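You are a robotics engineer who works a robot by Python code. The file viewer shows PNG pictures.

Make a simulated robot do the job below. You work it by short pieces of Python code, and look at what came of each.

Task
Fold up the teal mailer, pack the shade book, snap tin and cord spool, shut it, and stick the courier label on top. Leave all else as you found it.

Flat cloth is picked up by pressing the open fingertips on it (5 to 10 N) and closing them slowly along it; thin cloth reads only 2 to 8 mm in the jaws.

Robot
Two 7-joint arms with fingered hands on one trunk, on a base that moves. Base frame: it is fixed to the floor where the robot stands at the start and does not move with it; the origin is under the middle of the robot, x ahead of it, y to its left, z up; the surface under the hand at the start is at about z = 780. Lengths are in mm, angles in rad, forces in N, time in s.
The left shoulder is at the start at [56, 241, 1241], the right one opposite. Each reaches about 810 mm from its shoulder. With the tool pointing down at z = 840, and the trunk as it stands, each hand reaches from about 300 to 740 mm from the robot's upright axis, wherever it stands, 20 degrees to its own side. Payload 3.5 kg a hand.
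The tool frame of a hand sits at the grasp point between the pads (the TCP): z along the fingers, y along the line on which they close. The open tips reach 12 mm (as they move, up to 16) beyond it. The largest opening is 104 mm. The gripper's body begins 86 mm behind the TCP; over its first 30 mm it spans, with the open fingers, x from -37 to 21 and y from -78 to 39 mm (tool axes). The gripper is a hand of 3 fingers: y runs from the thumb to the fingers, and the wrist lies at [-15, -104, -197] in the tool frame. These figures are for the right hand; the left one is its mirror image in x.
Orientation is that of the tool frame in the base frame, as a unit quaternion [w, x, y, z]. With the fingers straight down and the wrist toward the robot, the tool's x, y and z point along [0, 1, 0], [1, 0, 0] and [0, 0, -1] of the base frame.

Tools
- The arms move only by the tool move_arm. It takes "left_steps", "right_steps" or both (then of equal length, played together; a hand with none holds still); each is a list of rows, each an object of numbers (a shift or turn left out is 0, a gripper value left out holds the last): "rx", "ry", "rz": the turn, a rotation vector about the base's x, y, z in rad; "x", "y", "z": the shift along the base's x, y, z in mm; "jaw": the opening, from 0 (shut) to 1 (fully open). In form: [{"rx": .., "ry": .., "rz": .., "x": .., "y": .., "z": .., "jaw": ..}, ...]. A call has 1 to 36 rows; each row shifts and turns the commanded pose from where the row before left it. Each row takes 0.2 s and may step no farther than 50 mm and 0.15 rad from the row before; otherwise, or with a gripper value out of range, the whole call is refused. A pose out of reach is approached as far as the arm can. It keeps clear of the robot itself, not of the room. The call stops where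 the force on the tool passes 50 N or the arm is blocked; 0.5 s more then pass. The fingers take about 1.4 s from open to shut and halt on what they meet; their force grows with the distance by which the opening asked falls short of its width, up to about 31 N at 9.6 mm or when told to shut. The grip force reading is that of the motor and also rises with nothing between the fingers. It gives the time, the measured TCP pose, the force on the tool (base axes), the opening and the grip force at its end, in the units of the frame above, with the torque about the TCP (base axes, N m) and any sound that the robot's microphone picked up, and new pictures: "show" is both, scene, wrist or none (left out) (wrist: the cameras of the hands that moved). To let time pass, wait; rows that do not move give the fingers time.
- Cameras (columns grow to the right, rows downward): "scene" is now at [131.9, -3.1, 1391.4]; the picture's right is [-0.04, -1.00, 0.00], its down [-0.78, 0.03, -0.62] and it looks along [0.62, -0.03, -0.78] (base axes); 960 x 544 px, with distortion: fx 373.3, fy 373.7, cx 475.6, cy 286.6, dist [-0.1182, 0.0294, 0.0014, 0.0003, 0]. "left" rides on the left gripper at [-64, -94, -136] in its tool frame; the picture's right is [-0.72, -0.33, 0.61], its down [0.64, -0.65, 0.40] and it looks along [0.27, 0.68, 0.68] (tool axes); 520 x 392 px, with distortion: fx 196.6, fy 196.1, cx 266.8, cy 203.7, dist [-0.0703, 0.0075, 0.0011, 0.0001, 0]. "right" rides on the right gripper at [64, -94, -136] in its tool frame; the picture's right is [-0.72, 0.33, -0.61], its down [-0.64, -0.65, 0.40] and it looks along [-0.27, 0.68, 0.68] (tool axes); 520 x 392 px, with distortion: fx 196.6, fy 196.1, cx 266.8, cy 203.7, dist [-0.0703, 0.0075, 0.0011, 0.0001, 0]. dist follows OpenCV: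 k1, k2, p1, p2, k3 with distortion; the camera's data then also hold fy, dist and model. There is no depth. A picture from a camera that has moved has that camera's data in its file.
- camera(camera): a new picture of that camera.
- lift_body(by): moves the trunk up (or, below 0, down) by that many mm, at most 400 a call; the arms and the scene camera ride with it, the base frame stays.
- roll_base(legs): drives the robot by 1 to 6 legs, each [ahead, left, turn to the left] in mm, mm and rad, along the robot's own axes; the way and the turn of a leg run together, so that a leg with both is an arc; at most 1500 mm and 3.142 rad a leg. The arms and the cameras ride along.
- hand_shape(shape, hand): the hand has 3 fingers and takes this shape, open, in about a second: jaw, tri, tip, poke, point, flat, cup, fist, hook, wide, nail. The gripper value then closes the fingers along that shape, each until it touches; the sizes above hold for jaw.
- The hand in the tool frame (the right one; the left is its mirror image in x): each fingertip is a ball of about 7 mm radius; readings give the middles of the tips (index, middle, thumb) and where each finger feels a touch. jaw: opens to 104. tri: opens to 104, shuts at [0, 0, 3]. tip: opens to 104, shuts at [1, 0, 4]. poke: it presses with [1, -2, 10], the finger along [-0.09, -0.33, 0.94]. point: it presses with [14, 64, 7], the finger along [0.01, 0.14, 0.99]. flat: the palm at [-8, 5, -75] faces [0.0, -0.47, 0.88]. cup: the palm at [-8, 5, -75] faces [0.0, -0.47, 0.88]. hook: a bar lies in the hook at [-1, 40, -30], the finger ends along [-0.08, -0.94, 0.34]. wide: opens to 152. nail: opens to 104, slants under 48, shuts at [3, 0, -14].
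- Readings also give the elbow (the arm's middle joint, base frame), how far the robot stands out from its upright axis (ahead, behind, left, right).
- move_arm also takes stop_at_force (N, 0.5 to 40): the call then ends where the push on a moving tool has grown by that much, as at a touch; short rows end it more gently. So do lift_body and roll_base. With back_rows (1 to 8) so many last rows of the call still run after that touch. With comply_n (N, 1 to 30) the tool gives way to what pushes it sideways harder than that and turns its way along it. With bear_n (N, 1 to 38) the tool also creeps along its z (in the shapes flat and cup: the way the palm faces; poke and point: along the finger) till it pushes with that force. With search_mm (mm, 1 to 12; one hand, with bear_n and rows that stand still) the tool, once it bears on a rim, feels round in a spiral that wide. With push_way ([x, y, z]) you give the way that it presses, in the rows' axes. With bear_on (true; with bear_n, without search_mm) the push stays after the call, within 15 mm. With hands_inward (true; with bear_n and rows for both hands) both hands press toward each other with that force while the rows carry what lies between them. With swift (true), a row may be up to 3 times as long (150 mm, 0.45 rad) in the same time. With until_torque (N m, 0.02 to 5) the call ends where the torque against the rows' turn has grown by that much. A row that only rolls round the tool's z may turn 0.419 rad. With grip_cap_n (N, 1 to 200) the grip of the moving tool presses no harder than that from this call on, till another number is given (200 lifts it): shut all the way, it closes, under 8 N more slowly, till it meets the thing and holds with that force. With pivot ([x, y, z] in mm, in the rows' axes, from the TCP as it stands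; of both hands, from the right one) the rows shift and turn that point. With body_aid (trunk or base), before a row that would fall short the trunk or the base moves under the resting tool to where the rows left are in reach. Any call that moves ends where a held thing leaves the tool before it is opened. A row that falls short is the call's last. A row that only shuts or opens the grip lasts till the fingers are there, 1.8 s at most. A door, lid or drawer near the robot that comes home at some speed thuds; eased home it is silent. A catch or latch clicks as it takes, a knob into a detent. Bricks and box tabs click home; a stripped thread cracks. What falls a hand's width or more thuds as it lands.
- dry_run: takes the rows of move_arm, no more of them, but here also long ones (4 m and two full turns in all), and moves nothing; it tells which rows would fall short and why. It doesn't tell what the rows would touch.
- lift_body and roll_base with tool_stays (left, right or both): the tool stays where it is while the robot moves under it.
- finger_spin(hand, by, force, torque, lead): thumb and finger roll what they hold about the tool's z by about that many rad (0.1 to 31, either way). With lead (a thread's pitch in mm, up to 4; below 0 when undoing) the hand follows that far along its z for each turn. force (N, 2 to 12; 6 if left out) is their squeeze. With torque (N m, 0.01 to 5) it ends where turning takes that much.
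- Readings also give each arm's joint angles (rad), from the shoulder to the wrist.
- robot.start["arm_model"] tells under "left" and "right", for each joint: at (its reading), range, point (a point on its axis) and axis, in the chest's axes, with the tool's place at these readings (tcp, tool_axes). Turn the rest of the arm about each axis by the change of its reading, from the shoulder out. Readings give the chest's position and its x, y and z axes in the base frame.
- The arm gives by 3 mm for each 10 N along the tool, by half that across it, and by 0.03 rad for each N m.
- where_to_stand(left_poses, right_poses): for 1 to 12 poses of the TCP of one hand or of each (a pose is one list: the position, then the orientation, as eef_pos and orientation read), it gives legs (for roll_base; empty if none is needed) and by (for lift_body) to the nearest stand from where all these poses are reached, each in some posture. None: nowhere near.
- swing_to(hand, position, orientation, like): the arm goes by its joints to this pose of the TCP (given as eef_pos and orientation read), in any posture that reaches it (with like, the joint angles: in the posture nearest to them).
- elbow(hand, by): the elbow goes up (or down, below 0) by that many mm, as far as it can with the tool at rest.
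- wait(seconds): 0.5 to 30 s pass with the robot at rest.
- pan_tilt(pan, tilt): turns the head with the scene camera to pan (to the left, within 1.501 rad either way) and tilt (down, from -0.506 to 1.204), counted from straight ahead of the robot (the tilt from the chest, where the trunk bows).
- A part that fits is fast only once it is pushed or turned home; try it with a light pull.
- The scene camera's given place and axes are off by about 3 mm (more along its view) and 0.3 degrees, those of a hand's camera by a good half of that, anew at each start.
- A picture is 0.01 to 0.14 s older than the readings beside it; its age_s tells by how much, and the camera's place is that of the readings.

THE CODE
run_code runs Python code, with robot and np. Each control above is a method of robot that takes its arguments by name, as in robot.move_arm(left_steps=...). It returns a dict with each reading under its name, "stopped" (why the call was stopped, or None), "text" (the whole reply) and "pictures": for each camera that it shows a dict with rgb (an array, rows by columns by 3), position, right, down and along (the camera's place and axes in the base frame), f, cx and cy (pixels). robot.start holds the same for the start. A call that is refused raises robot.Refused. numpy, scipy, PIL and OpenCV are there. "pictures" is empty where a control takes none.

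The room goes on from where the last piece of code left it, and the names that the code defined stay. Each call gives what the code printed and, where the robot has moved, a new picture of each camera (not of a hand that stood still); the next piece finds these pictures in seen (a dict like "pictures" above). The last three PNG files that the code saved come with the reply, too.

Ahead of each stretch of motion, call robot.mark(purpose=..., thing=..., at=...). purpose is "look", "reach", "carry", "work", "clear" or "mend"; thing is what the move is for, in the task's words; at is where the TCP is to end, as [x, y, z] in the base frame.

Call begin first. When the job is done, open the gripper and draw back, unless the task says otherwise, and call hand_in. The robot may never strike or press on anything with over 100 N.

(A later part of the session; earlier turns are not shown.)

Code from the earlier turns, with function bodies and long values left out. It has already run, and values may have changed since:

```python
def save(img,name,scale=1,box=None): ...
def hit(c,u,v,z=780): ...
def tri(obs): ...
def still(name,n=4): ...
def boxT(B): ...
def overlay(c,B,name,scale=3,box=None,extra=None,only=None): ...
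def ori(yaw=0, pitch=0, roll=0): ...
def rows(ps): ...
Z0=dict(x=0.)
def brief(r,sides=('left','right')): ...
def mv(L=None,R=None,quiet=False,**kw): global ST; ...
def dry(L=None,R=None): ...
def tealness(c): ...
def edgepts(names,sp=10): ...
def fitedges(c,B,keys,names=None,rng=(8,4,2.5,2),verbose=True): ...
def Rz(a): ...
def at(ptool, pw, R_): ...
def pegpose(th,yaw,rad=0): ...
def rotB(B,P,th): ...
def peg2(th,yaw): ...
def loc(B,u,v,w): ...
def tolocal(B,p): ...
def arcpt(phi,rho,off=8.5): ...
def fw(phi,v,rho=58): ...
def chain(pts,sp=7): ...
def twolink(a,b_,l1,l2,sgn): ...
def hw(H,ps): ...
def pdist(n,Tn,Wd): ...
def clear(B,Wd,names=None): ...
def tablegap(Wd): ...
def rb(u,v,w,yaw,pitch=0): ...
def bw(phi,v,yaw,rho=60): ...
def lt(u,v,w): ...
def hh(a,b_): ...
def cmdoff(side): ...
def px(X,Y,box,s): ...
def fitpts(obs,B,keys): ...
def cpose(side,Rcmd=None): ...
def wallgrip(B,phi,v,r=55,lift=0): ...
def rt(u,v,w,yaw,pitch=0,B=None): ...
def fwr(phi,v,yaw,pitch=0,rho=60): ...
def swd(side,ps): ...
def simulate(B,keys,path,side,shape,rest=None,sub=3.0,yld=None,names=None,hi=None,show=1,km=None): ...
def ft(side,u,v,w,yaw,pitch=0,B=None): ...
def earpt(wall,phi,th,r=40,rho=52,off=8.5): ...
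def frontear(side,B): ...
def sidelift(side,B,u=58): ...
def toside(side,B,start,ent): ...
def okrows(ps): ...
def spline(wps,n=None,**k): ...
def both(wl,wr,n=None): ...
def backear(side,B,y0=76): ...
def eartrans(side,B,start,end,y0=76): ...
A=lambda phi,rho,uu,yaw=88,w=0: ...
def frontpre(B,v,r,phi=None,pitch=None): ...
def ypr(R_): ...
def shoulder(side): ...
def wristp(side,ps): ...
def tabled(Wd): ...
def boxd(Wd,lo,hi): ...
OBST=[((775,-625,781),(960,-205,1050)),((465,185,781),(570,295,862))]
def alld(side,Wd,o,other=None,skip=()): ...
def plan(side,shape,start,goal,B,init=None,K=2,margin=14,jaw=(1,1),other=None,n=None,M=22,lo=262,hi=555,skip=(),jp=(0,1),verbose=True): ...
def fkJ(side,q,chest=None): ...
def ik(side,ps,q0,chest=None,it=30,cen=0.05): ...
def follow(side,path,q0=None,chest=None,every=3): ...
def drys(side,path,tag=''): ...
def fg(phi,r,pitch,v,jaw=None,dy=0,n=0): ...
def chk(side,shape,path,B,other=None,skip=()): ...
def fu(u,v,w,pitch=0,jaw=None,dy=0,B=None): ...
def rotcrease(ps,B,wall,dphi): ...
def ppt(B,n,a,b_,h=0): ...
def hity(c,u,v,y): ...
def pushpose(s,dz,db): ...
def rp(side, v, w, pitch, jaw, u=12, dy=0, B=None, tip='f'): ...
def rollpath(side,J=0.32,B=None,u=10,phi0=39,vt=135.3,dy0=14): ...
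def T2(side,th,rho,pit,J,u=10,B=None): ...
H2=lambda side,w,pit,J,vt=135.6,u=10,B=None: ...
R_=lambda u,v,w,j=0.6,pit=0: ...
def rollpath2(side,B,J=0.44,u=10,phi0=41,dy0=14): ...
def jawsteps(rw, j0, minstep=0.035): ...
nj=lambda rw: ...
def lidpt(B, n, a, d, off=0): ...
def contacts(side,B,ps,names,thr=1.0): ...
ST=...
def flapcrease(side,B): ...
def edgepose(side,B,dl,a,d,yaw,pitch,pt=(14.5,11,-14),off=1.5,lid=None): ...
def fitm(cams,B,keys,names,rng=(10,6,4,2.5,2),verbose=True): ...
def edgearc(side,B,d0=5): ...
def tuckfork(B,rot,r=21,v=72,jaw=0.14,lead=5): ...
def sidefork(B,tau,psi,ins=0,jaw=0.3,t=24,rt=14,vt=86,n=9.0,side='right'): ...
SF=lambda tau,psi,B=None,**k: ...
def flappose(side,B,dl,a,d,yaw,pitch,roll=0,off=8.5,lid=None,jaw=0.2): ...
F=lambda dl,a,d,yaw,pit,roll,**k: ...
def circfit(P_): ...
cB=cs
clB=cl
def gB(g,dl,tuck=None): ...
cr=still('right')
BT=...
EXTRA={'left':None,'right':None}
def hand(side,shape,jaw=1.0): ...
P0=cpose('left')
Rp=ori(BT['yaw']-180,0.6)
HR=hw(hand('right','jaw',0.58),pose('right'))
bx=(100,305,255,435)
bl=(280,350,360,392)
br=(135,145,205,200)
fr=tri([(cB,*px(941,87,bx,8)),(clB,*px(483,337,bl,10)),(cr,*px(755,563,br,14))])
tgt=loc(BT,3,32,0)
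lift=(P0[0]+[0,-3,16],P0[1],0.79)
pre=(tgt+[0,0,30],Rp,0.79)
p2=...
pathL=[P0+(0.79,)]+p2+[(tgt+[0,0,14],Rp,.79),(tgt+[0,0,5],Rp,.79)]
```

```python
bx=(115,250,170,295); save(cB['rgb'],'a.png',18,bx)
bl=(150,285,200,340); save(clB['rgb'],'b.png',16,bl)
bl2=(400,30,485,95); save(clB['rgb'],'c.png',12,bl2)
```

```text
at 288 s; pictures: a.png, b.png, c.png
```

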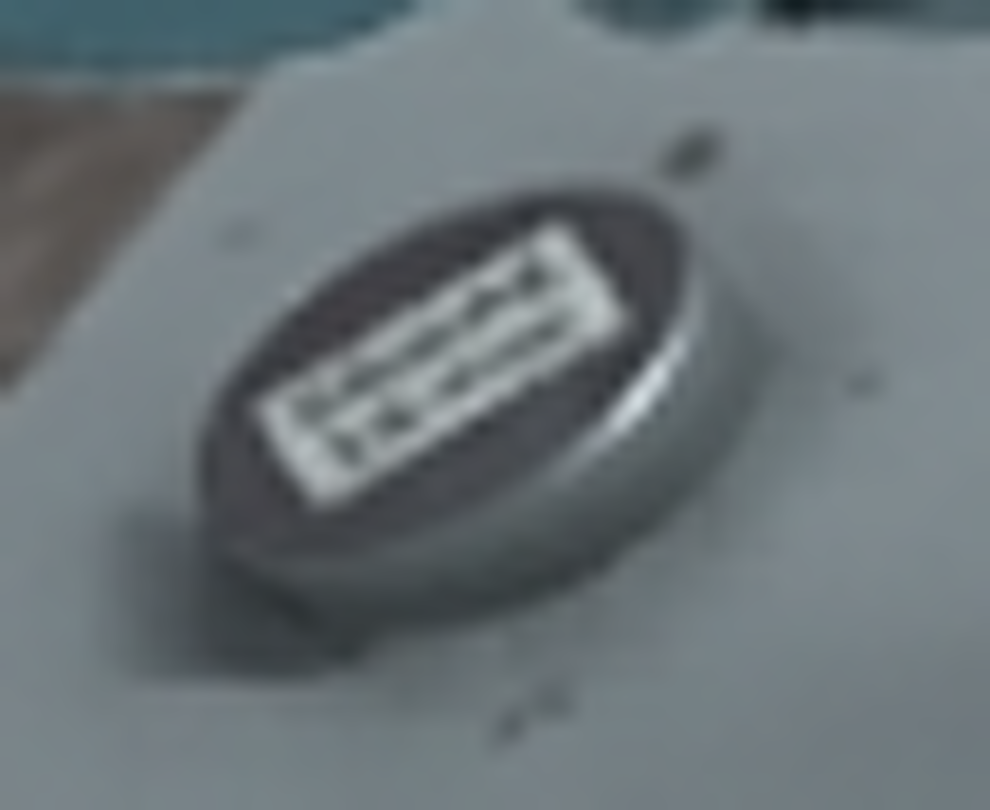

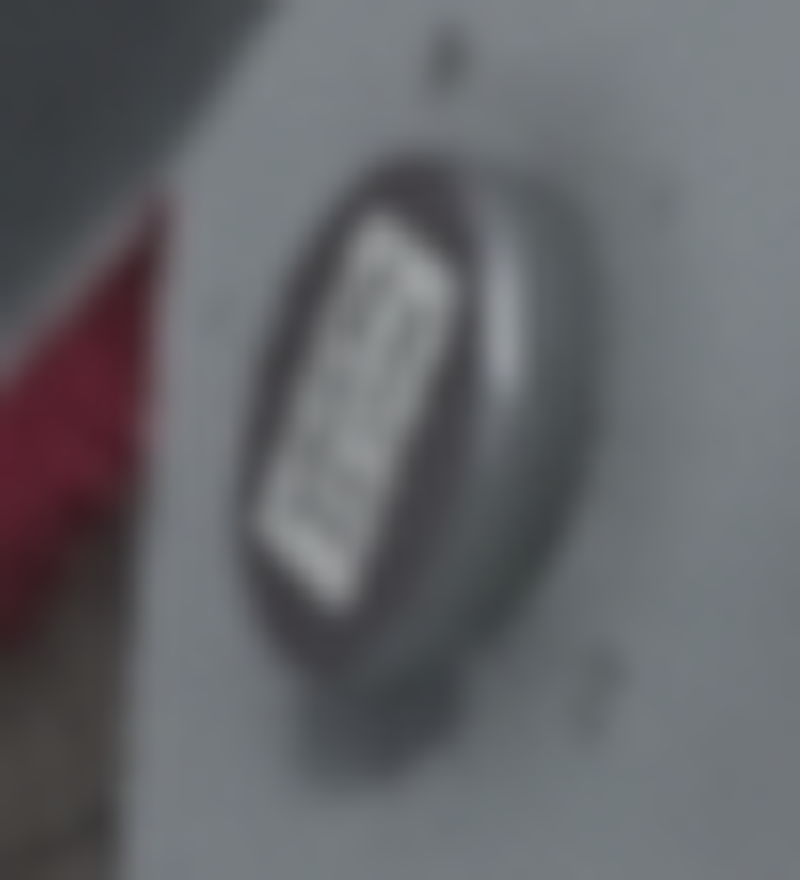

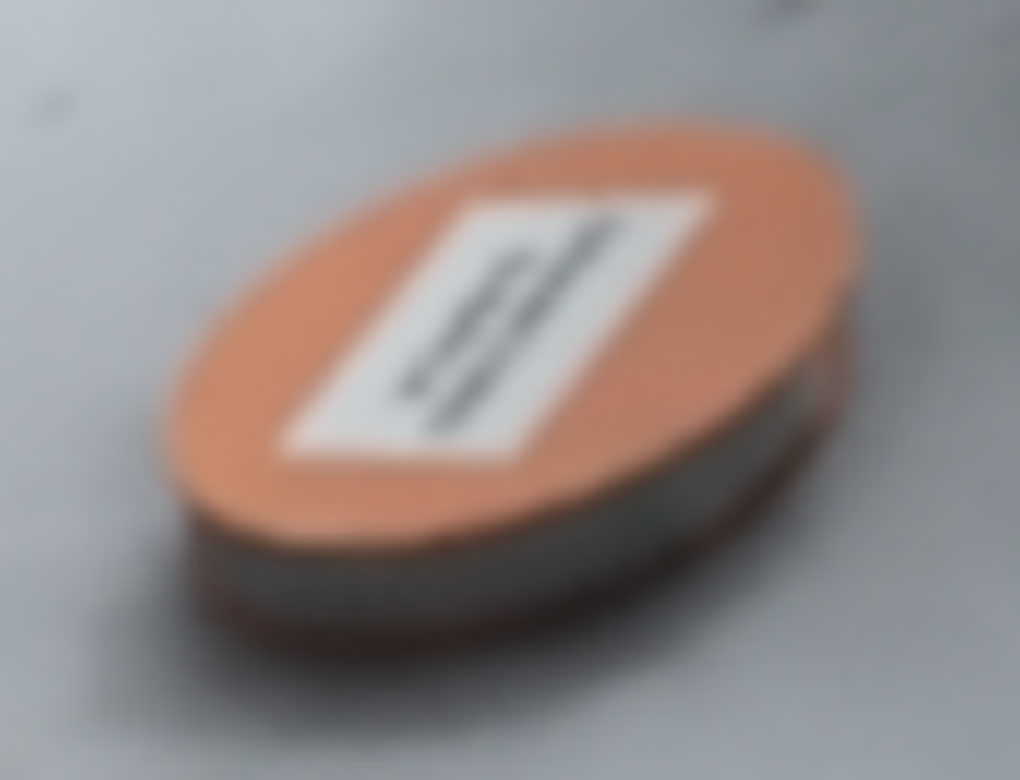

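```python
print(tri([(cB,*px(443,367,bx,18)),(clB,*px(357,410,bl,16))]),hit(cB,*px(443,367,bx,18),799),hit(clB,*px(357,410,bl,16),799))
for z in (795,799): print('spool',hit(clB,*px(502,323,bl2,12),z))
EXTRA['left']=None
P0=cpose('left'); print(P0[0],ypr(P0[1]))
a0=(P0[0]+[0,0,-1.3],P0[1]); a1=(a0[0]+[0,0,24],P0[1],0.9)
goal=(np.array([742,461,846.]),ori(38,5))
p2=plan('left','jaw',a1,goal,BT,init=[(np.array([540,-190,930.]),ori(0,0)),(np.array([430,-80,925.]),ori(0,-25)),(np.array([540,100,925.]),ori(10,-20)),(np.array([700,380,930.]),ori(30,0))],jaw=(.9,.74),other=HR,margin=26,M=36,lo=255,jp=(0.03,0.2))
for p in p2: print(p[0].round(),ypr(p[1]).round(),round(p[2],2))
drys('left',[P0]+p2); drys('left',[P0,(np.array([560,0,950.]),ori(0,-20)),goal,(np.array([745,464,794.]),goal[1])]); print(swd('left',(np.array([745,464,794.]),goal[1])))
```

```text
(array([754.5, 477.4, 791.2]), [2.1181362516590676, 2.1181362516590068]) [745.1 464.4 799. ] [751.6 467.5 799. ]
spool [826.9 -60.3 795. ]
spool [822.7 -56.5 799. ]
[ 536.7 -216.3  795.9] [-3.1  0.6 -0.2]
26 rows back:11/346 lid:12/345 lid:14/345 lid:17/346 lid:22/347 front:26/349 front:31/348 front:39/343 dustM:42/331 dustM:28/310 dustM:30/286 dustM:48/267 tuck:39/256 tuck:39/256 obst:51/266 obst:39/284 obst:34/307 obst:29/332 obst:26/359 obst:35/385 obst:27/411 obst:27/436 obst:50/459 table:77/481 table:71/502 table:61/522 table:51/540
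[ 537. -216.  819.] [-3.  1. -0.] 0.9
[ 538. -213.  829.] [1. 2. 0.] 0.9
[ 539. -208.  841.] [6. 4. 1.] 0.9
[ 539. -203.  854.] [11.  6.  2.] 0.87
[ 537. -195.  867.] [16.  7.  3.] 0.85
[ 533. -184.  881.] [22.  9.  4.] 0.82
[ 528. -170.  894.] [28.  9.  5.] 0.79
[ 519. -149.  908.] [34.  9.  6.] 0.74
[ 508. -122.  919.] [40.  7.  8.] 0.74
[498. -85. 928.] [46.  4.  9.] 0.74
[492. -46. 932.] [49.  0. 10.] 0.74
[492.  -5. 933.] [51. -3. 11.] 0.74
[497.  36. 932.] [52. -6. 11.] 0.74
[506.  77. 930.] [52. -8. 11.] 0.74
[519. 116. 926.] [ 52. -10.  11.] 0.74
[535. 154. 922.] [ 51. -11.  10.] 0.74
[554. 190. 917.] [ 51. -12.   9.] 0.74
[573. 225. 911.] [ 49. -11.   9.] 0.74
[594. 258. 905.] [ 48. -11.   8.] 0.74
[614. 289. 899.] [ 47. -10.   7.] 0.74
[635. 318. 892.] [46. -8.  6.] 0.74
[655. 346. 885.] [44. -6.  5.] 0.74
[675. 373. 878.] [43. -4.  4.] 0.74
[693. 397. 870.] [42. -2.  3.] 0.74
[711. 420. 862.] [40.  0.  2.] 0.74
[727. 441. 854.] [39.  3.  1.] 0.74
[742. 461. 846.] [38.  5.  0.] 0.74
 every row is in reach
 every row is in reach
557
at 288 s; pictures: scene
```

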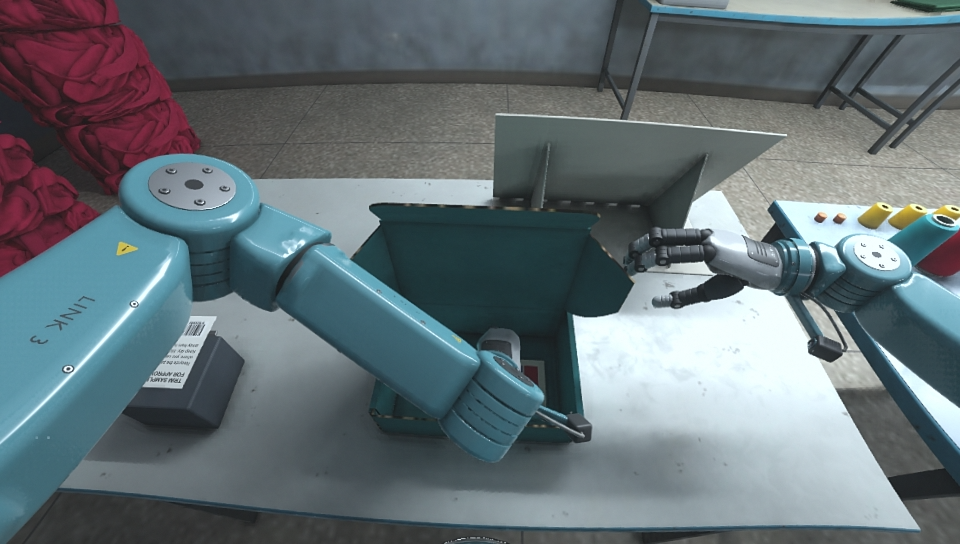

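```python
def armd(side,path,B,q0=None):
    q=np.array(q0 if q0 is not None else ST[side+'_joint angles']); o=boxT(B); out=[]
    for p in path:
        q,e=ik(side,p,q,None); el=fkJ(side,q,None)[3][3]; w=wristp(side,p); s=shoulder(side)
        W=np.vstack([np.c_[np.linspace(el,w,8),np.linspace(58,46,8)],np.c_[np.linspace(s,el,6),np.full(6,58)]])
        out.append(int(alld(side,W,o).min()))
    print('arm',out)
wps=[a1,(np.array([533,-203,865.]),ori(0,2),0.8),(np.array([508,-160,905.]),ori(4,-4),0.74),(np.array([478,-85,922.]),ori(10,-18),0.74),(np.array([490,0,925.]),ori(16,-24),0.74),(np.array([560,130,925.]),ori(24,-18),0.74),(np.array([665,300,905.]),ori(32,-5),0.74),(np.array([728,430,872.]),ori(37,3),0.74),(np.array([745,463,846.]),ori(38,5),0.74)]
p2=spline(wps)
chk('left','jaw',p2,BT,other=HR); armd('left',p2,BT); drys('left',[P0]+p2); print(len(p2),[round(p[2],2) for p in p2])
```

```text
back:11/346 lid:12/338 lid:17/321 front:29/299 front:43/278 topM:53/260 dustM:37/248 dustM:18/241 dustM:21/240 dustM:43/245 dustM:66/248 tuck:89/260 obst:63/276 obst:44/295 obst:39/311 obst:42/330 obst:49/349 obst:49/370 obst:43/391 obst:39/413 obst:43/436 obst:64/460 obst:92/484 table:81/507 table:63/531 table:51/544
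arm [46, 48, 56, 73, 91, 105, 113, 111, 113, 121, 135, 150, 165, 183, 197, 211, 224, 217, 209, 201, 193, 185, 178, 171, 162, 156]
 every row is in reach
26 [np.float64(0.9), np.float64(0.86), np.float64(0.8), np.float64(0.76), np.float64(0.74), np.float64(0.74), np.float64(0.74), np.float64(0.74), np.float64(0.74), np.float64(0.74), np.float64(0.74), np.float64(0.74), np.float64(0.74), np.float64(0.74), np.float64(0.74), np.float64(0.74), np.float64(0.74), np.float64(0.74), np.float64(0.74), np.float64(0.74), np.float64(0.74), np.float64(0.74), np.float64(0.74), np.float64(0.74), np.float64(0.74), np.float64(0.74)]
at 288 s; pictures: scene
```

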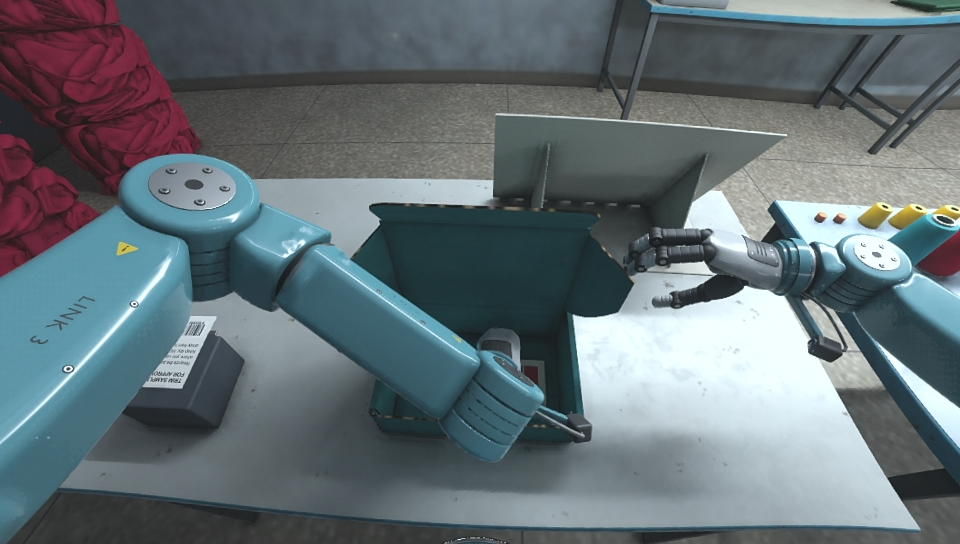

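```python
wps[2]=(np.array([508,-160,907.]),ori(8,-4),0.74); wps[3]=(np.array([476,-85,926.]),ori(19,-18),0.74); wps[4]=(np.array([487,0,928.]),ori(27,-24),0.74); wps[5]=(np.array([560,130,925.]),ori(32,-18),0.74); wps[6]=(np.array([665,300,905.]),ori(35,-5),0.74)
p2=spline(wps); chk('left','jaw',p2,BT,other=HR)
rw=[dict(z=-1.3),dict(jaw=0.9),dict(z=10),dict(z=14)]+jawsteps(rows(p2),0.9)
t=dry(L=rw)
if 'every row is in reach' in t:
    robot.mark(purpose='reach',thing='snap tin',at=[745,463,846])
    mv(L=rw); cl=still('left'); cs=still('scene'); save(cl['rgb'],'l.png',2); overlay(cs,BT,'b.png',3,(320,170,660,460))
```

```text
back:11/346 lid:12/338 lid:17/320 front:31/301 front:46/282 topM:55/266 dustM:40/253 dustM:26/245 dustM:26/239 dustM:47/241 dustM:68/243 tuck:78/253 obst:66/270 obst:46/290 obst:39/307 obst:39/325 obst:45/345 obst:50/366 obst:44/388 obst:40/410 obst:43/433 obst:62/458 obst:90/482 table:82/507 table:63/531 table:51/544
DRY: every row is in reach
left fingertips at the last pose, as now bent (base frame): [[783.0, 485.0, 846.0], [773.0, 499.0, 846.0], [705.0, 433.0, 838.0]]
t 295.4 stopped: None
left [744.  462.7 845.7] z-axis [0.06, 0.05, -1.0] y-axis [0.79, 0.61, 0.08] F [0.0, 0.4, 0.5] M [0.0, 0.01, 0.0] w 75.5 g 0.1 q [1.58, 1.12, -1.71, 0.94, 1.19, -0.67, 0.75] elbow [385.2, 316.6, 1111.5]
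right [ 596.2 -390.3  945.3] z-axis [0.17, 0.7, -0.69] y-axis [0.15, 0.68, 0.72] F [-0.5, -0.7, 0.0] M [-0.02, 0.02, -0.01] w 59.2 g 0.1 q [0.47, 1.13, -0.41, 1.83, 2.55, -0.95, -1.47] elbow [296.8, -688.0, 1011.7]
  >> left joints allow a turn about the tool's z of: [0.175, -1.047]
at 295 s; pictures: scene, left, l.png, b.png
```

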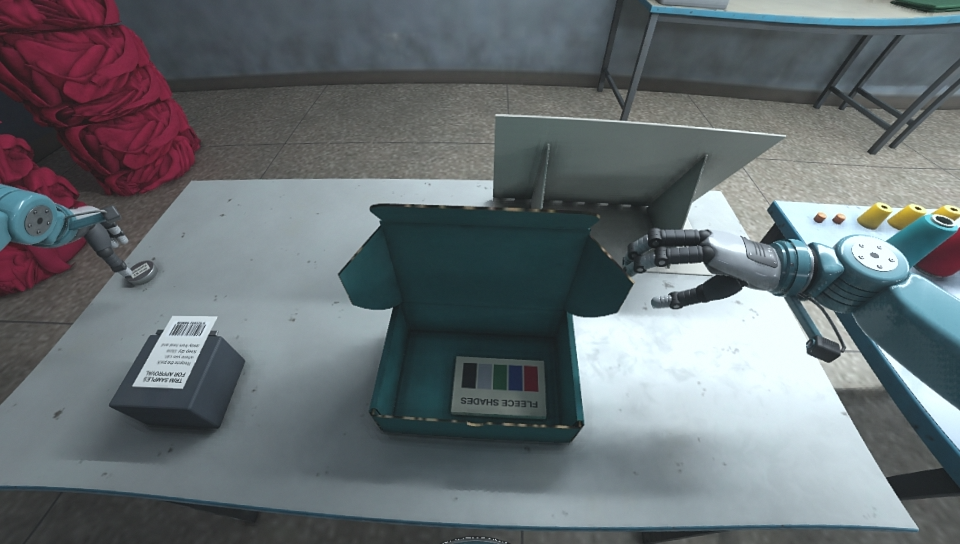

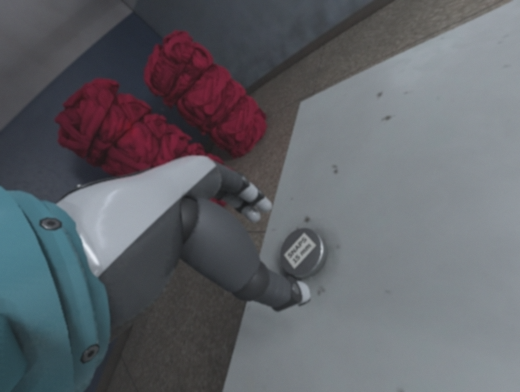

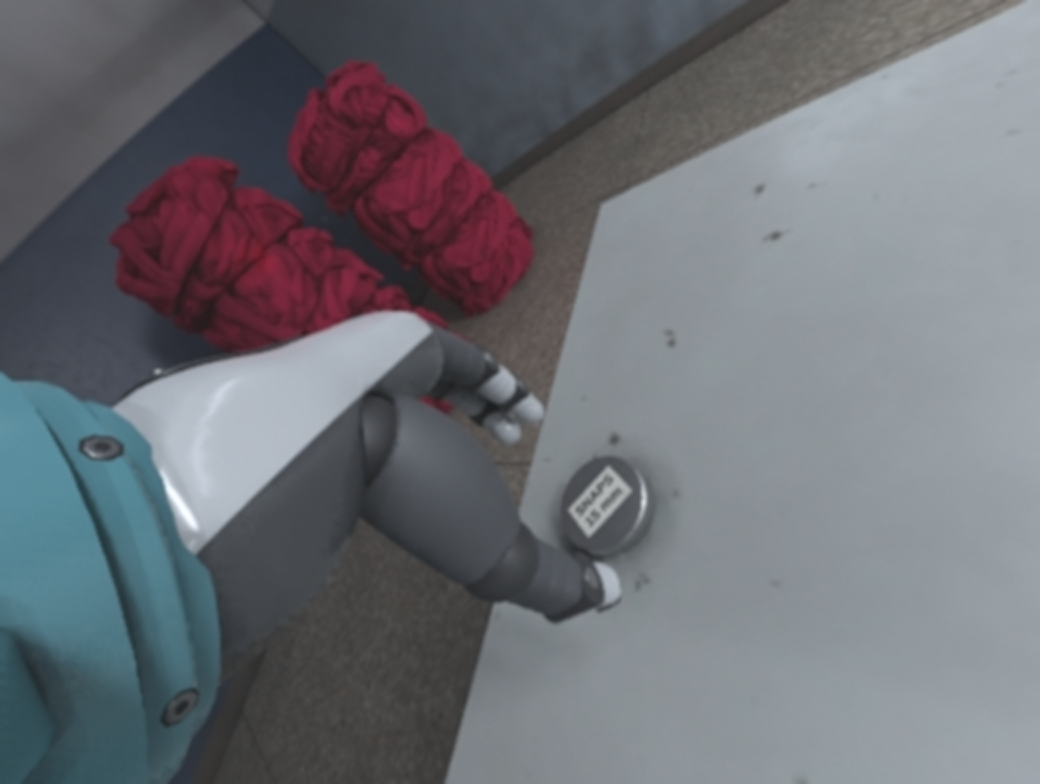

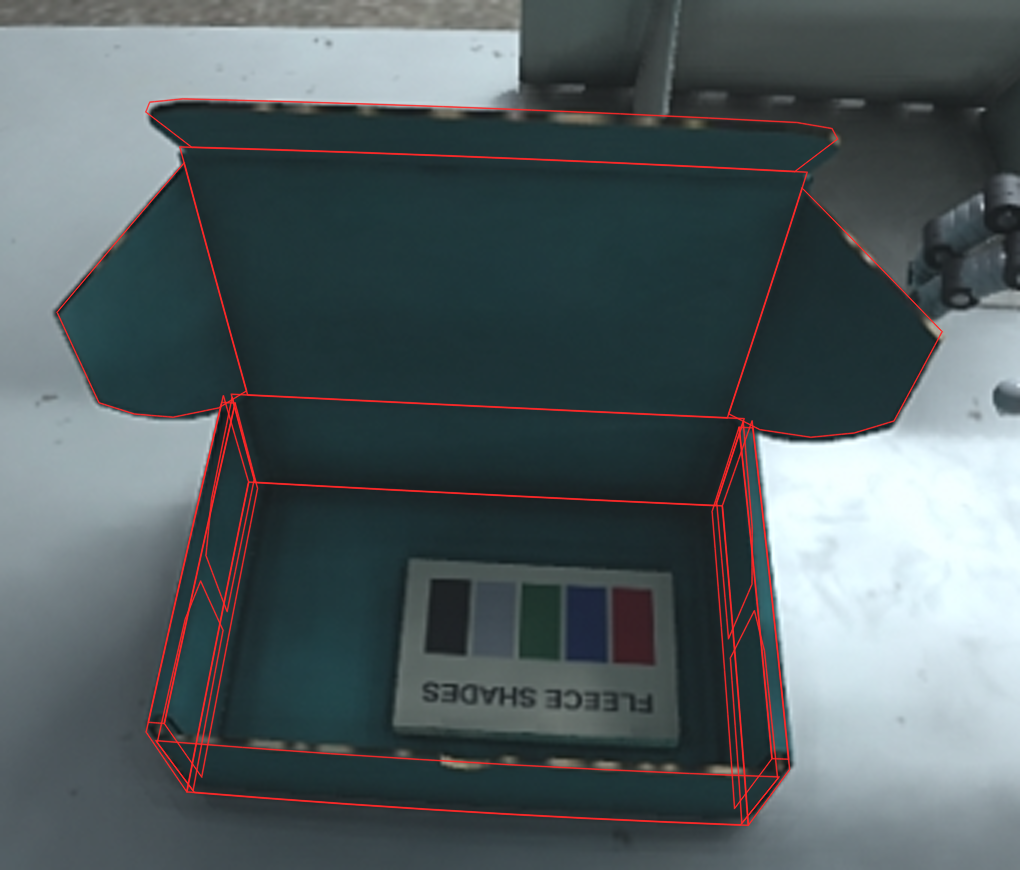

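```python
bl3=(270,215,340,290); save(cl['rgb'],'a.png',13,bl3)
cC=cs
print([tolocal(BT,hit(cs,*px(*q,(320,170),3),795)).round() for q in ((409,558),(671,573),(679,736),(393,722))])
```

```text
[array([-36., -35.,  12.]), array([-35.,  95.,  12.]), array([47., 94., 12.]), array([ 48., -35.,  12.])]
at 295 s; pictures: a.png
```

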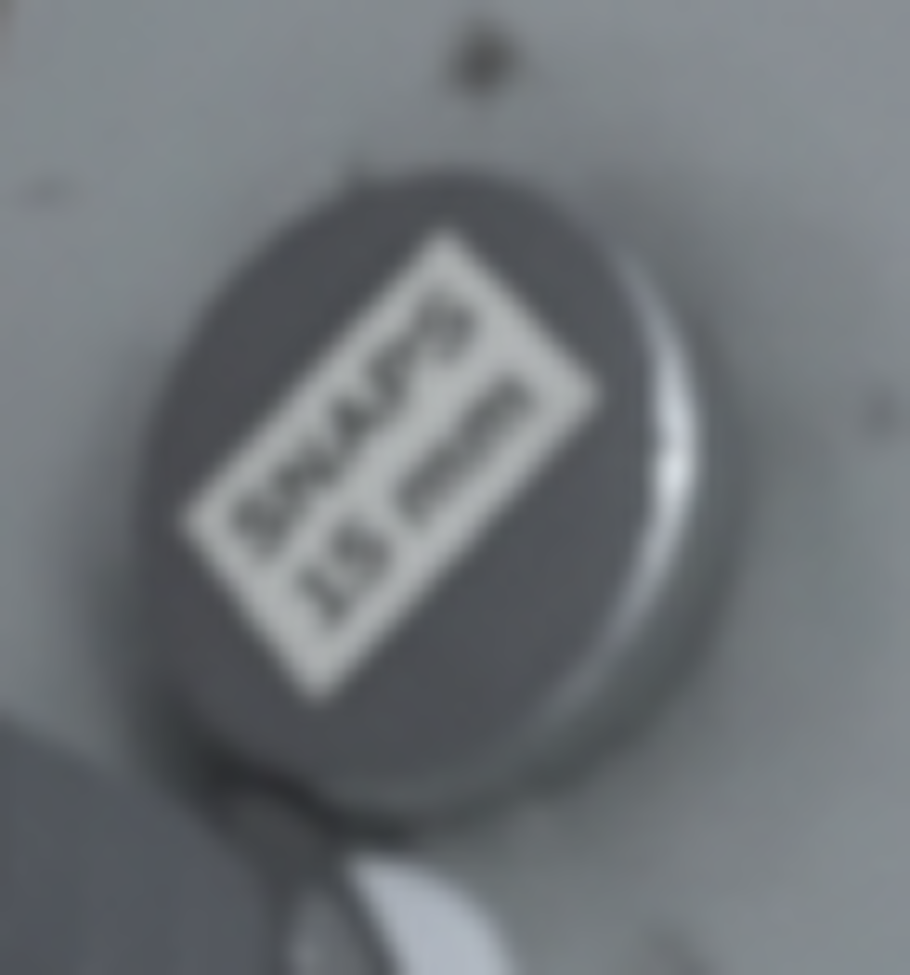

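```python
Q=[(445,225),(603,392),(316,708),(178,522)]
for z in (795,799):
    P_=np.array([hit(cl,*px(*q,bl3,13),z) for q in Q]); print(z,P_.mean(0).round(1), circfit(np.array([hit(cl,*px(*q,bl3,13),z) for q in ((450,172),(300,212),(175,365),(138,540),(170,690),(600,235))])))
print(tri([(cB,*px(443,367,bx,18)),(cl,*px(385,458,bl3,13))]),tri([(clB,*px(357,410,bl,16)),(cl,*px(385,458,bl3,13))]))
```

```text
795 [753.5 470.1 795. ] (array([752.9, 469.4]), np.float64(53.4))
799 [752.3 467.4 799. ] (array([751.7, 466.7]), np.float64(52.2))
(array([754.1, 474.9, 789.7]), [1.7457088748478522, 1.7457088748479574]) (array([751.9, 467.1, 799.2]), [0.5023565330165594, 0.5023565330167171])
at 295 s; pictures: none, as the robot has not moved
```

```python
P0=cpose('left'); print(P0[0],ypr(P0[1]))
for pit in (3,4,5,6):
    Rg=ori(38,pit); g=(np.array([752,467,795.])-Rg@np.array([1.3,0,0]),Rg)
    p2=spline([P0,(g[0]+[-1,-1,26],Rg),g],6); print(pit,swd('left',g)); drys('left',p2)
```

```text
[744.  462.7 845.7] [37.7  4.8  0.2]
3 569
 every row is in reach
4 567
 every row is in reach
5 564
 every row is in reach
6 561
 every row is in reach
at 295 s; pictures: scene
```

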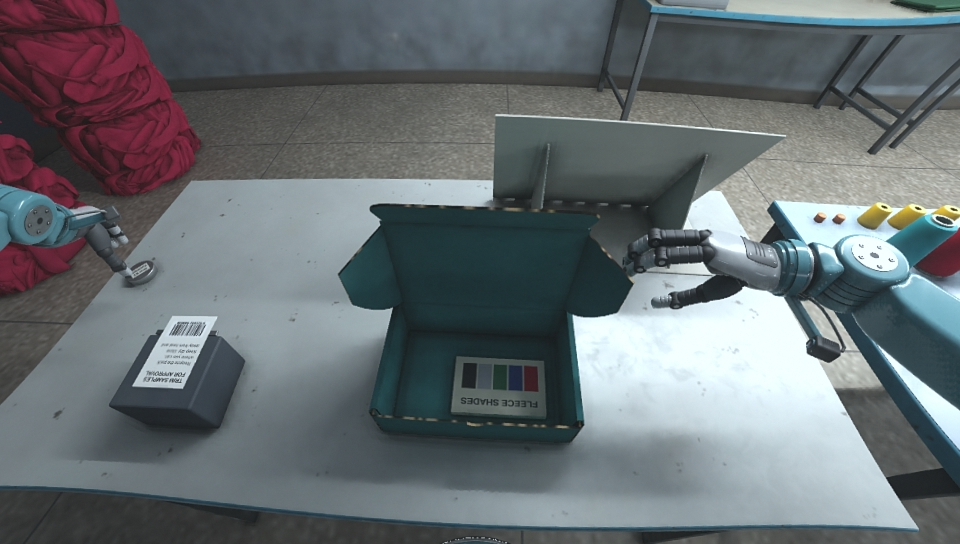

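```python
Rg=ori(38,3.5); g=(np.array([752,467,795.3])-Rg@np.array([1.3,-1,0]),Rg)
p2=spline([P0,(g[0]+[-1,-1,26],Rg),g],6)
robot.mark(purpose='reach',thing='snap tin',at=[float(v) for v in g[0].round()])
mv(L=rows(p2)+[Z0,dict(jaw=0.25),Z0],grip_cap_n=12)
print(ST['left_fingertips'],ST['left_touch'])
```

```text
t 298.3 stopped: None
left [753.3 465.4 795.3] z-axis [0.06, 0.04, -1.0] y-axis [0.79, 0.61, 0.07] F [0.6, 0.1, 0.1] M [0.0, 0.02, -0.03] w 44.0 g 12.1 q [1.43, 0.97, -1.66, 0.65, 1.35, -0.56, 0.58] elbow [415.4, 288.0, 1080.3]
right [ 596.3 -390.3  945.3] z-axis [0.17, 0.7, -0.69] y-axis [0.15, 0.68, 0.72] F [0.4, -0.2, -0.7] M [0.0, 0.0, 0.01] w 59.2 g 0.1 q [0.47, 1.13, -0.41, 1.83, 2.55, -0.95, -1.47] elbow [296.8, -688.0, 1011.7]
  >> left_mean force: [-0.07, 0.0, 0.23]
  >> left_touch: [[-5.3, 24.9, 5.2], [9.9, 24.9, 4.3], [0.1, -25.7, 4.4]]
  >> right_mean force: [-0.01, -0.1, 0.03]
  >> left joints allow a turn about the tool's z of: [0.0, -0.524]
[[-6.2, 28.6, 4.1], [11.1, 29.6, 3.9], [-0.2, -32.8, 3.0]] [[-5.3, 24.9, 5.2], [9.9, 24.9, 4.3], [0.1, -25.7, 4.4]]
at 298 s; pictures: scene, left
```

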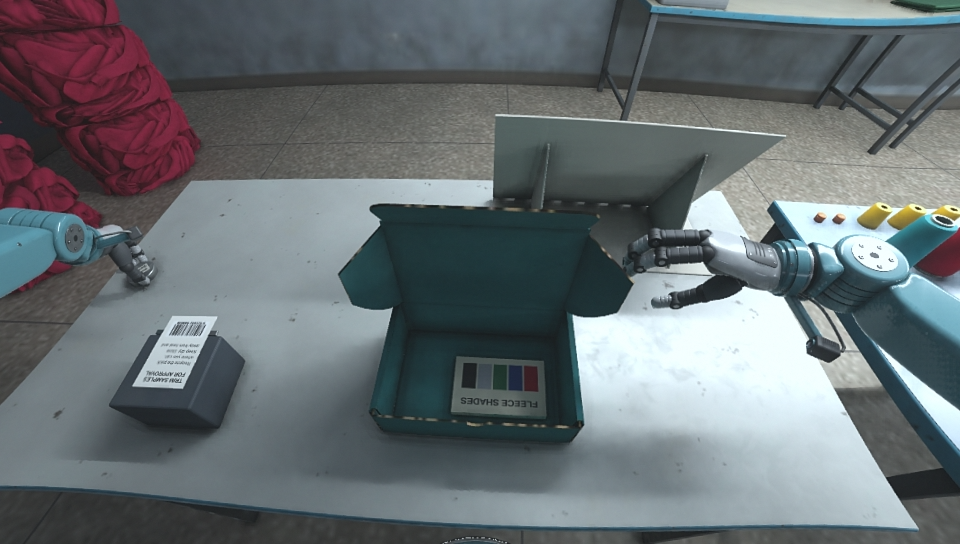

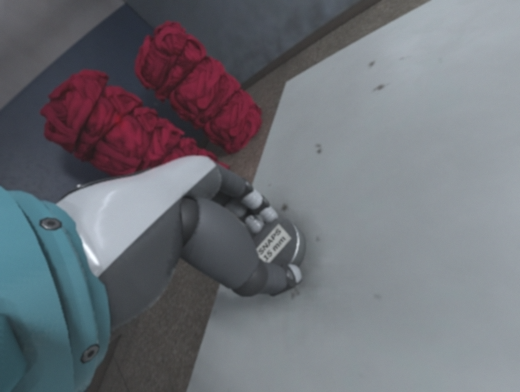

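```python
EXTRA['left']=np.array([(1.5+18*np.cos(t),18*np.sin(t),5.5,9.5) for t in np.linspace(0,2*np.pi,9)[:-1]])
P0=cpose('left'); print(P0[0],ypr(P0[1]))
Rp=ori(4,3.7); tgt=loc(BT,4,-69,0); tgt[2]=795.3+2.6
j=0.45
wps=[P0+(j,),(P0[0]+[-6,-8,26],P0[1],j),(np.array([715,405,872.]),ori(37,2),j),(np.array([650,280,905.]),ori(34,-7),j),(np.array([560,130,915.]),ori(30,-18),j),(np.array([497,10,912.]),ori(24,-22),j),(np.array([492,-65,905.]),ori(15,-16),j),(np.array([516,-108,880.]),ori(8,-5),j),(tgt+[-2,0,42],ori(4,2),j),(tgt+[0,0,14],Rp,j)]
p2=spline(wps)+[(tgt+[0,0,5],Rp,j),(tgt,Rp,j)]
chk('left','jaw',p2,BT,other=HR,skip=('base',)); armd('left',p2,BT); drys('left',p2); print(len(p2))
```

```text
[754.4 467.1 795.1] [37.8  4.  -0.1]
table:-2/569 table:15/558 table:44/535 table:67/506 table:81/479 obst:71/455 obst:47/431 obst:37/407 obst:33/385 obst:33/363 obst:32/342 obst:33/321 obst:35/303 obst:51/284 obst:74/263 tuck:78/247 dustM:54/242 dustM:26/240 dustM:19/243 topM:20/247 topM:18/258 innM:17/269 innM:20/282 table:15/289 table:6/294 table:1/296
arm [118, 130, 148, 160, 169, 180, 191, 201, 208, 214, 213, 197, 181, 166, 150, 135, 120, 107, 102, 105, 97, 89, 80, 73, 70, 69]
 every row is in reach
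26
at 298 s; pictures: scene
```

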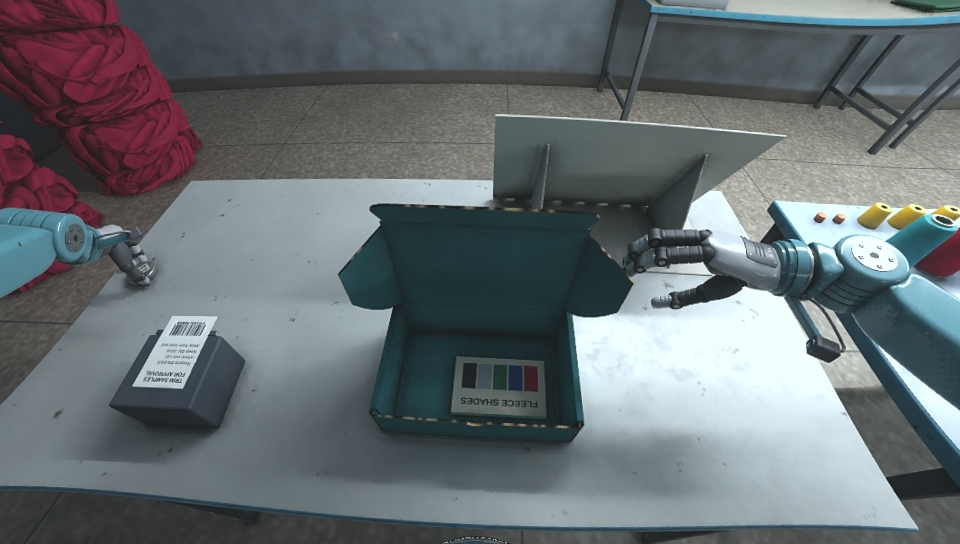

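```python
wps[6]=(np.array([490,-68,909.]),ori(15,-16),j); wps[7]=(np.array([515,-113,884.]),ori(8,-5),j)
p2=spline(wps)+[(tgt+[0,0,5],Rp,j),(tgt,Rp,j)]
chk('left','jaw',p2,BT,other=HR,skip=('base',))
t=dry(L=nj(rows(p2)))
if 'every row is in reach' in t:
    robot.mark(purpose='carry',thing='snap tin',at=[float(v) for v in tgt.round()])
    mv(L=nj(rows(p2)))
```

```text
table:-2/569 table:15/559 table:42/537 table:65/508 table:80/482 obst:75/459 obst:51/436 obst:40/413 obst:33/391 obst:32/370 obst:32/349 obst:32/329 obst:34/310 obst:42/294 obst:64/274 tuck:79/255 dustM:68/244 dustM:44/242 dustM:19/240 dustM:20/244 topM:25/250 topM:25/262 innM:20/270 innM:20/282 table:15/289 table:6/294 table:1/296
DRY: every row is in reach
left fingertips at the last pose, as now bent (base frame): [[570.0, -120.0, 796.0], [569.0, -103.0, 796.0], [508.0, -119.0, 793.0]]
t 299.8 stopped: stopped in row 6 (left hand): the held thing left the tool; the commanded pose is now the measured one
left [713.5 402.7 872.5] z-axis [0.02, 0.02, -1.0] y-axis [0.8, 0.61, 0.03] F [-0.4, -0.2, -0.3] M [0.01, -0.01, 0.01] w 25.9 g 11.5 q [1.68, 1.28, -1.72, 1.35, 1.04, -0.89, 0.98] elbow [344.3, 337.6, 1128.4]
right [ 596.3 -390.2  945.3] z-axis [0.17, 0.7, -0.69] y-axis [0.15, 0.68, 0.72] F [1.0, 0.3, 1.0] M [-0.02, -0.01, 0.03] w 59.2 g 0.1 q [0.47, 1.13, -0.41, 1.83, 2.55, -0.95, -1.47] elbow [296.8, -688.0, 1011.7]
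  >> left joints allow a turn about the tool's z of: [1.222, -1.396]
  >> stopped in row 6 (left hand): the held thing left the tool; the commanded pose is now the measured one
at 300 s; pictures: scene, left
```

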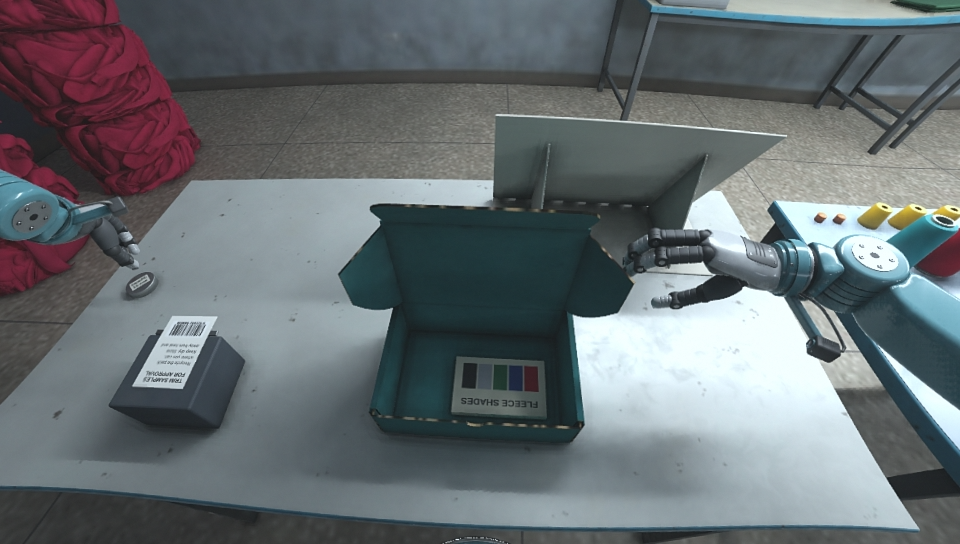

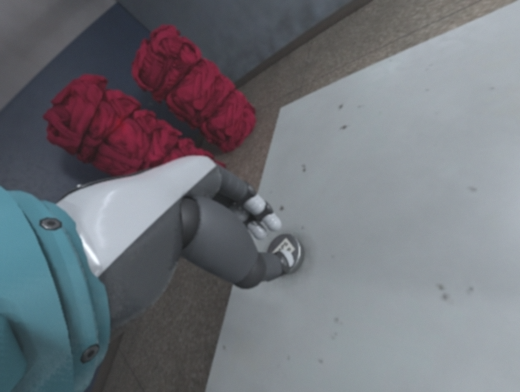

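```python
print(ST['text'][:1500])
clT=cl
cl2=still('left',6); cs2=still('scene',6)
def cyl(c0,r,z0,z1):
    t=np.linspace(0,2*np.pi,25)[:-1]; return [np.c_[c0[0]+r*np.cos(t),c0[1]+r*np.sin(t),np.full(24,z)] for z in (z0,z1)]
def ov(c,name,box,scale,extra,g=1.0):
    c=dict(c); x0,y0,x1,y1=box; im=c['rgb'].astype(float); sub=im[y0:y1,x0:x1]; lo,hi=np.percentile(sub,(1,97)); c['rgb']=(np.clip((im-lo)/(hi-lo),0,1)**g*255).astype('u1')
    overlay(c,None,name,scale,box,extra=extra)
ov(clT,'a.png',bl3,13,cyl((751.9,467),26,780.5,799))
ov(clB,'b.png',bl,16,cyl((751.9,467),26,780.5,799))
bx2=(112,262,170,310); ov(cs2,'c.png',bx2,16,[])
```

```text
clock: 299.8
left_eef_pos: [713.5, 402.7, 872.5]
left_orientation: [0.005, 0.444, 0.896, 0.013]
left_ft_force: [-0.4, -0.2, -0.3]
left_moment: [0.01, -0.01, 0.01]
left_width: 25.9
left_finger_force: 11.5
left_shape: jaw
left_fingertips: [[-6.2, 17.4, 3.5], [11.8, 21.4, 2.7], [-0.9, -16.1, 2.5]]
left_joint angles: [1.679, 1.278, -1.721, 1.354, 1.037, -0.894, 0.981]
left_elbow: [344.3, 337.6, 1128.4]
right_eef_pos: [596.3, -390.2, 945.3]
right_orientation: [0.048, 0.1, 0.914, 0.39]
right_ft_force: [1.0, 0.3, 1.0]
right_moment: [-0.02, -0.01, 0.03]
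right_width: 59.2
right_finger_force: 0.1
right_shape: jaw
right_fingertips: [[6.0, 37.0, 4.0], [-11.0, 37.5, 4.1], [0.7, -38.5, 3.8]]
right_joint angles: [0.469, 1.126, -0.414, 1.827, 2.548, -0.948, -1.473]
right_elbow: [296.8, -688.0, 1011.7]
left joints allow a turn about the tool's z of: [1.222, -1.396]
trunk travel left (down, up): [-238.0, 516.0]
robot x, y, heading: [144.8, -179.5, 0.005]
stands out: [614.0, 240.0, 635.0, 581.0]
chest position: [211.7, -182.7, 1143.0]
chest axes: [[0.9832, 0.0014, -0.1823], [-0.0014, 1.0, 0.0001], [0.1823, 0.0002, 0.9832]]
head pan, tilt: [0.002, 0.901]
stopped in row 6 (left hand): the held thing left the tool; the commanded pose is now the measured one
at 300 s; pictures: a.png, b.png, c.png
```

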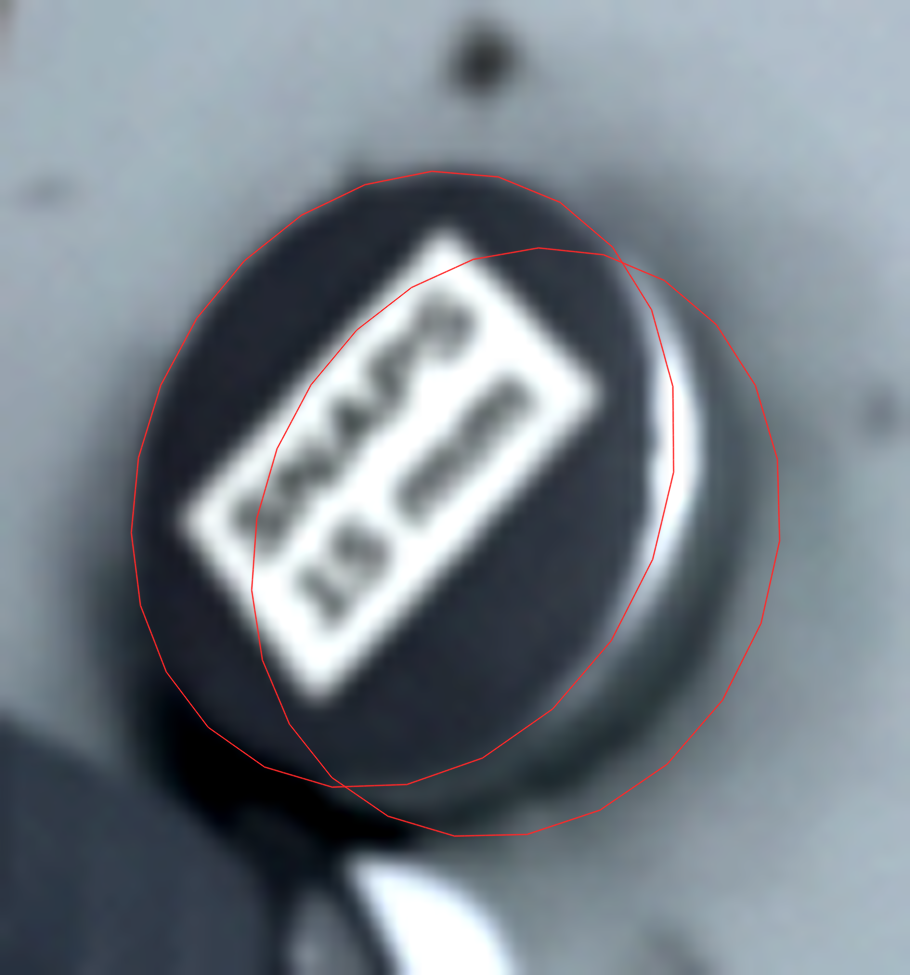

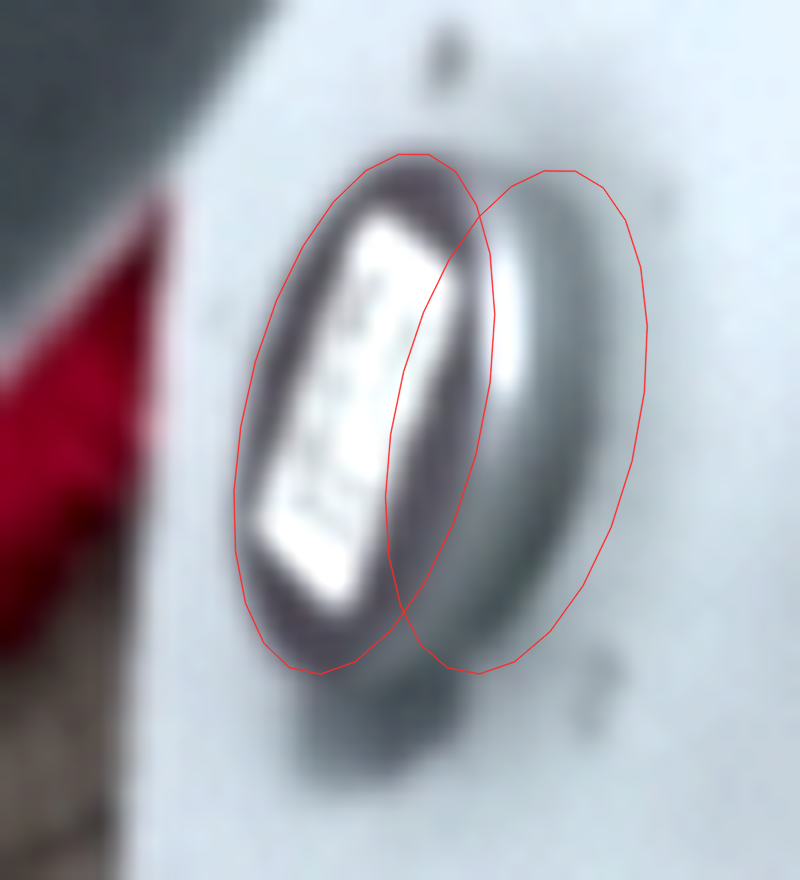

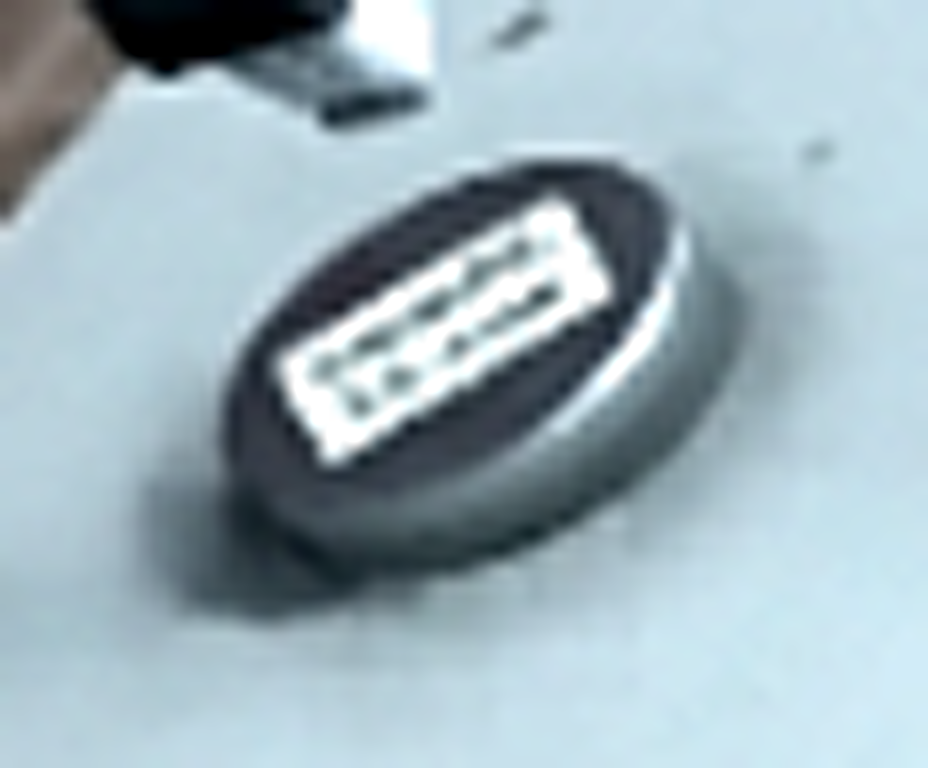

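```python
for z in (793,794,795):
    a_=hit(cB,*px(443,367,(115,250),18),z); b_=hit(clT,*px(385,458,bl3,13),z); n_=hit(cs2,*px(444,329,bx2,16),z); print(z,a_.round(1),b_.round(1),n_.round(1),(n_+b_-a_).round(1))
z=794; ctin=hit(cs2,*px(444,329,bx2,16),z)+hit(clT,*px(385,458,bl3,13),z)-hit(cB,*px(443,367,(115,250),18),z)
ov(clT,'a.png',bl3,13,cyl(hit(clT,*px(385,458,bl3,13),z),26,780.5,z))
ov(cl2,'b.png',(255,220,320,285),14,cyl(ctin,26,780.5,z))
ov(clB,'c.png',bl2,12,cyl(hit(clB,*px(502,323,bl2,12),z),29,780.5,z))
```

```text
793 [750.4 472.3 793. ] [754.3 471.2 793. ] [720.6 453.8 793. ] [724.5 452.7 793. ]
794 [749.5 471.  794. ] [754.  470.5 794. ] [719.8 452.5 794. ] [724.3 452.  794. ]
795 [748.6 469.7 795. ] [753.7 469.8 795. ] [719.  451.2 795. ] [724.1 451.4 795. ]
at 300 s; pictures: a.png, b.png, c.png
```

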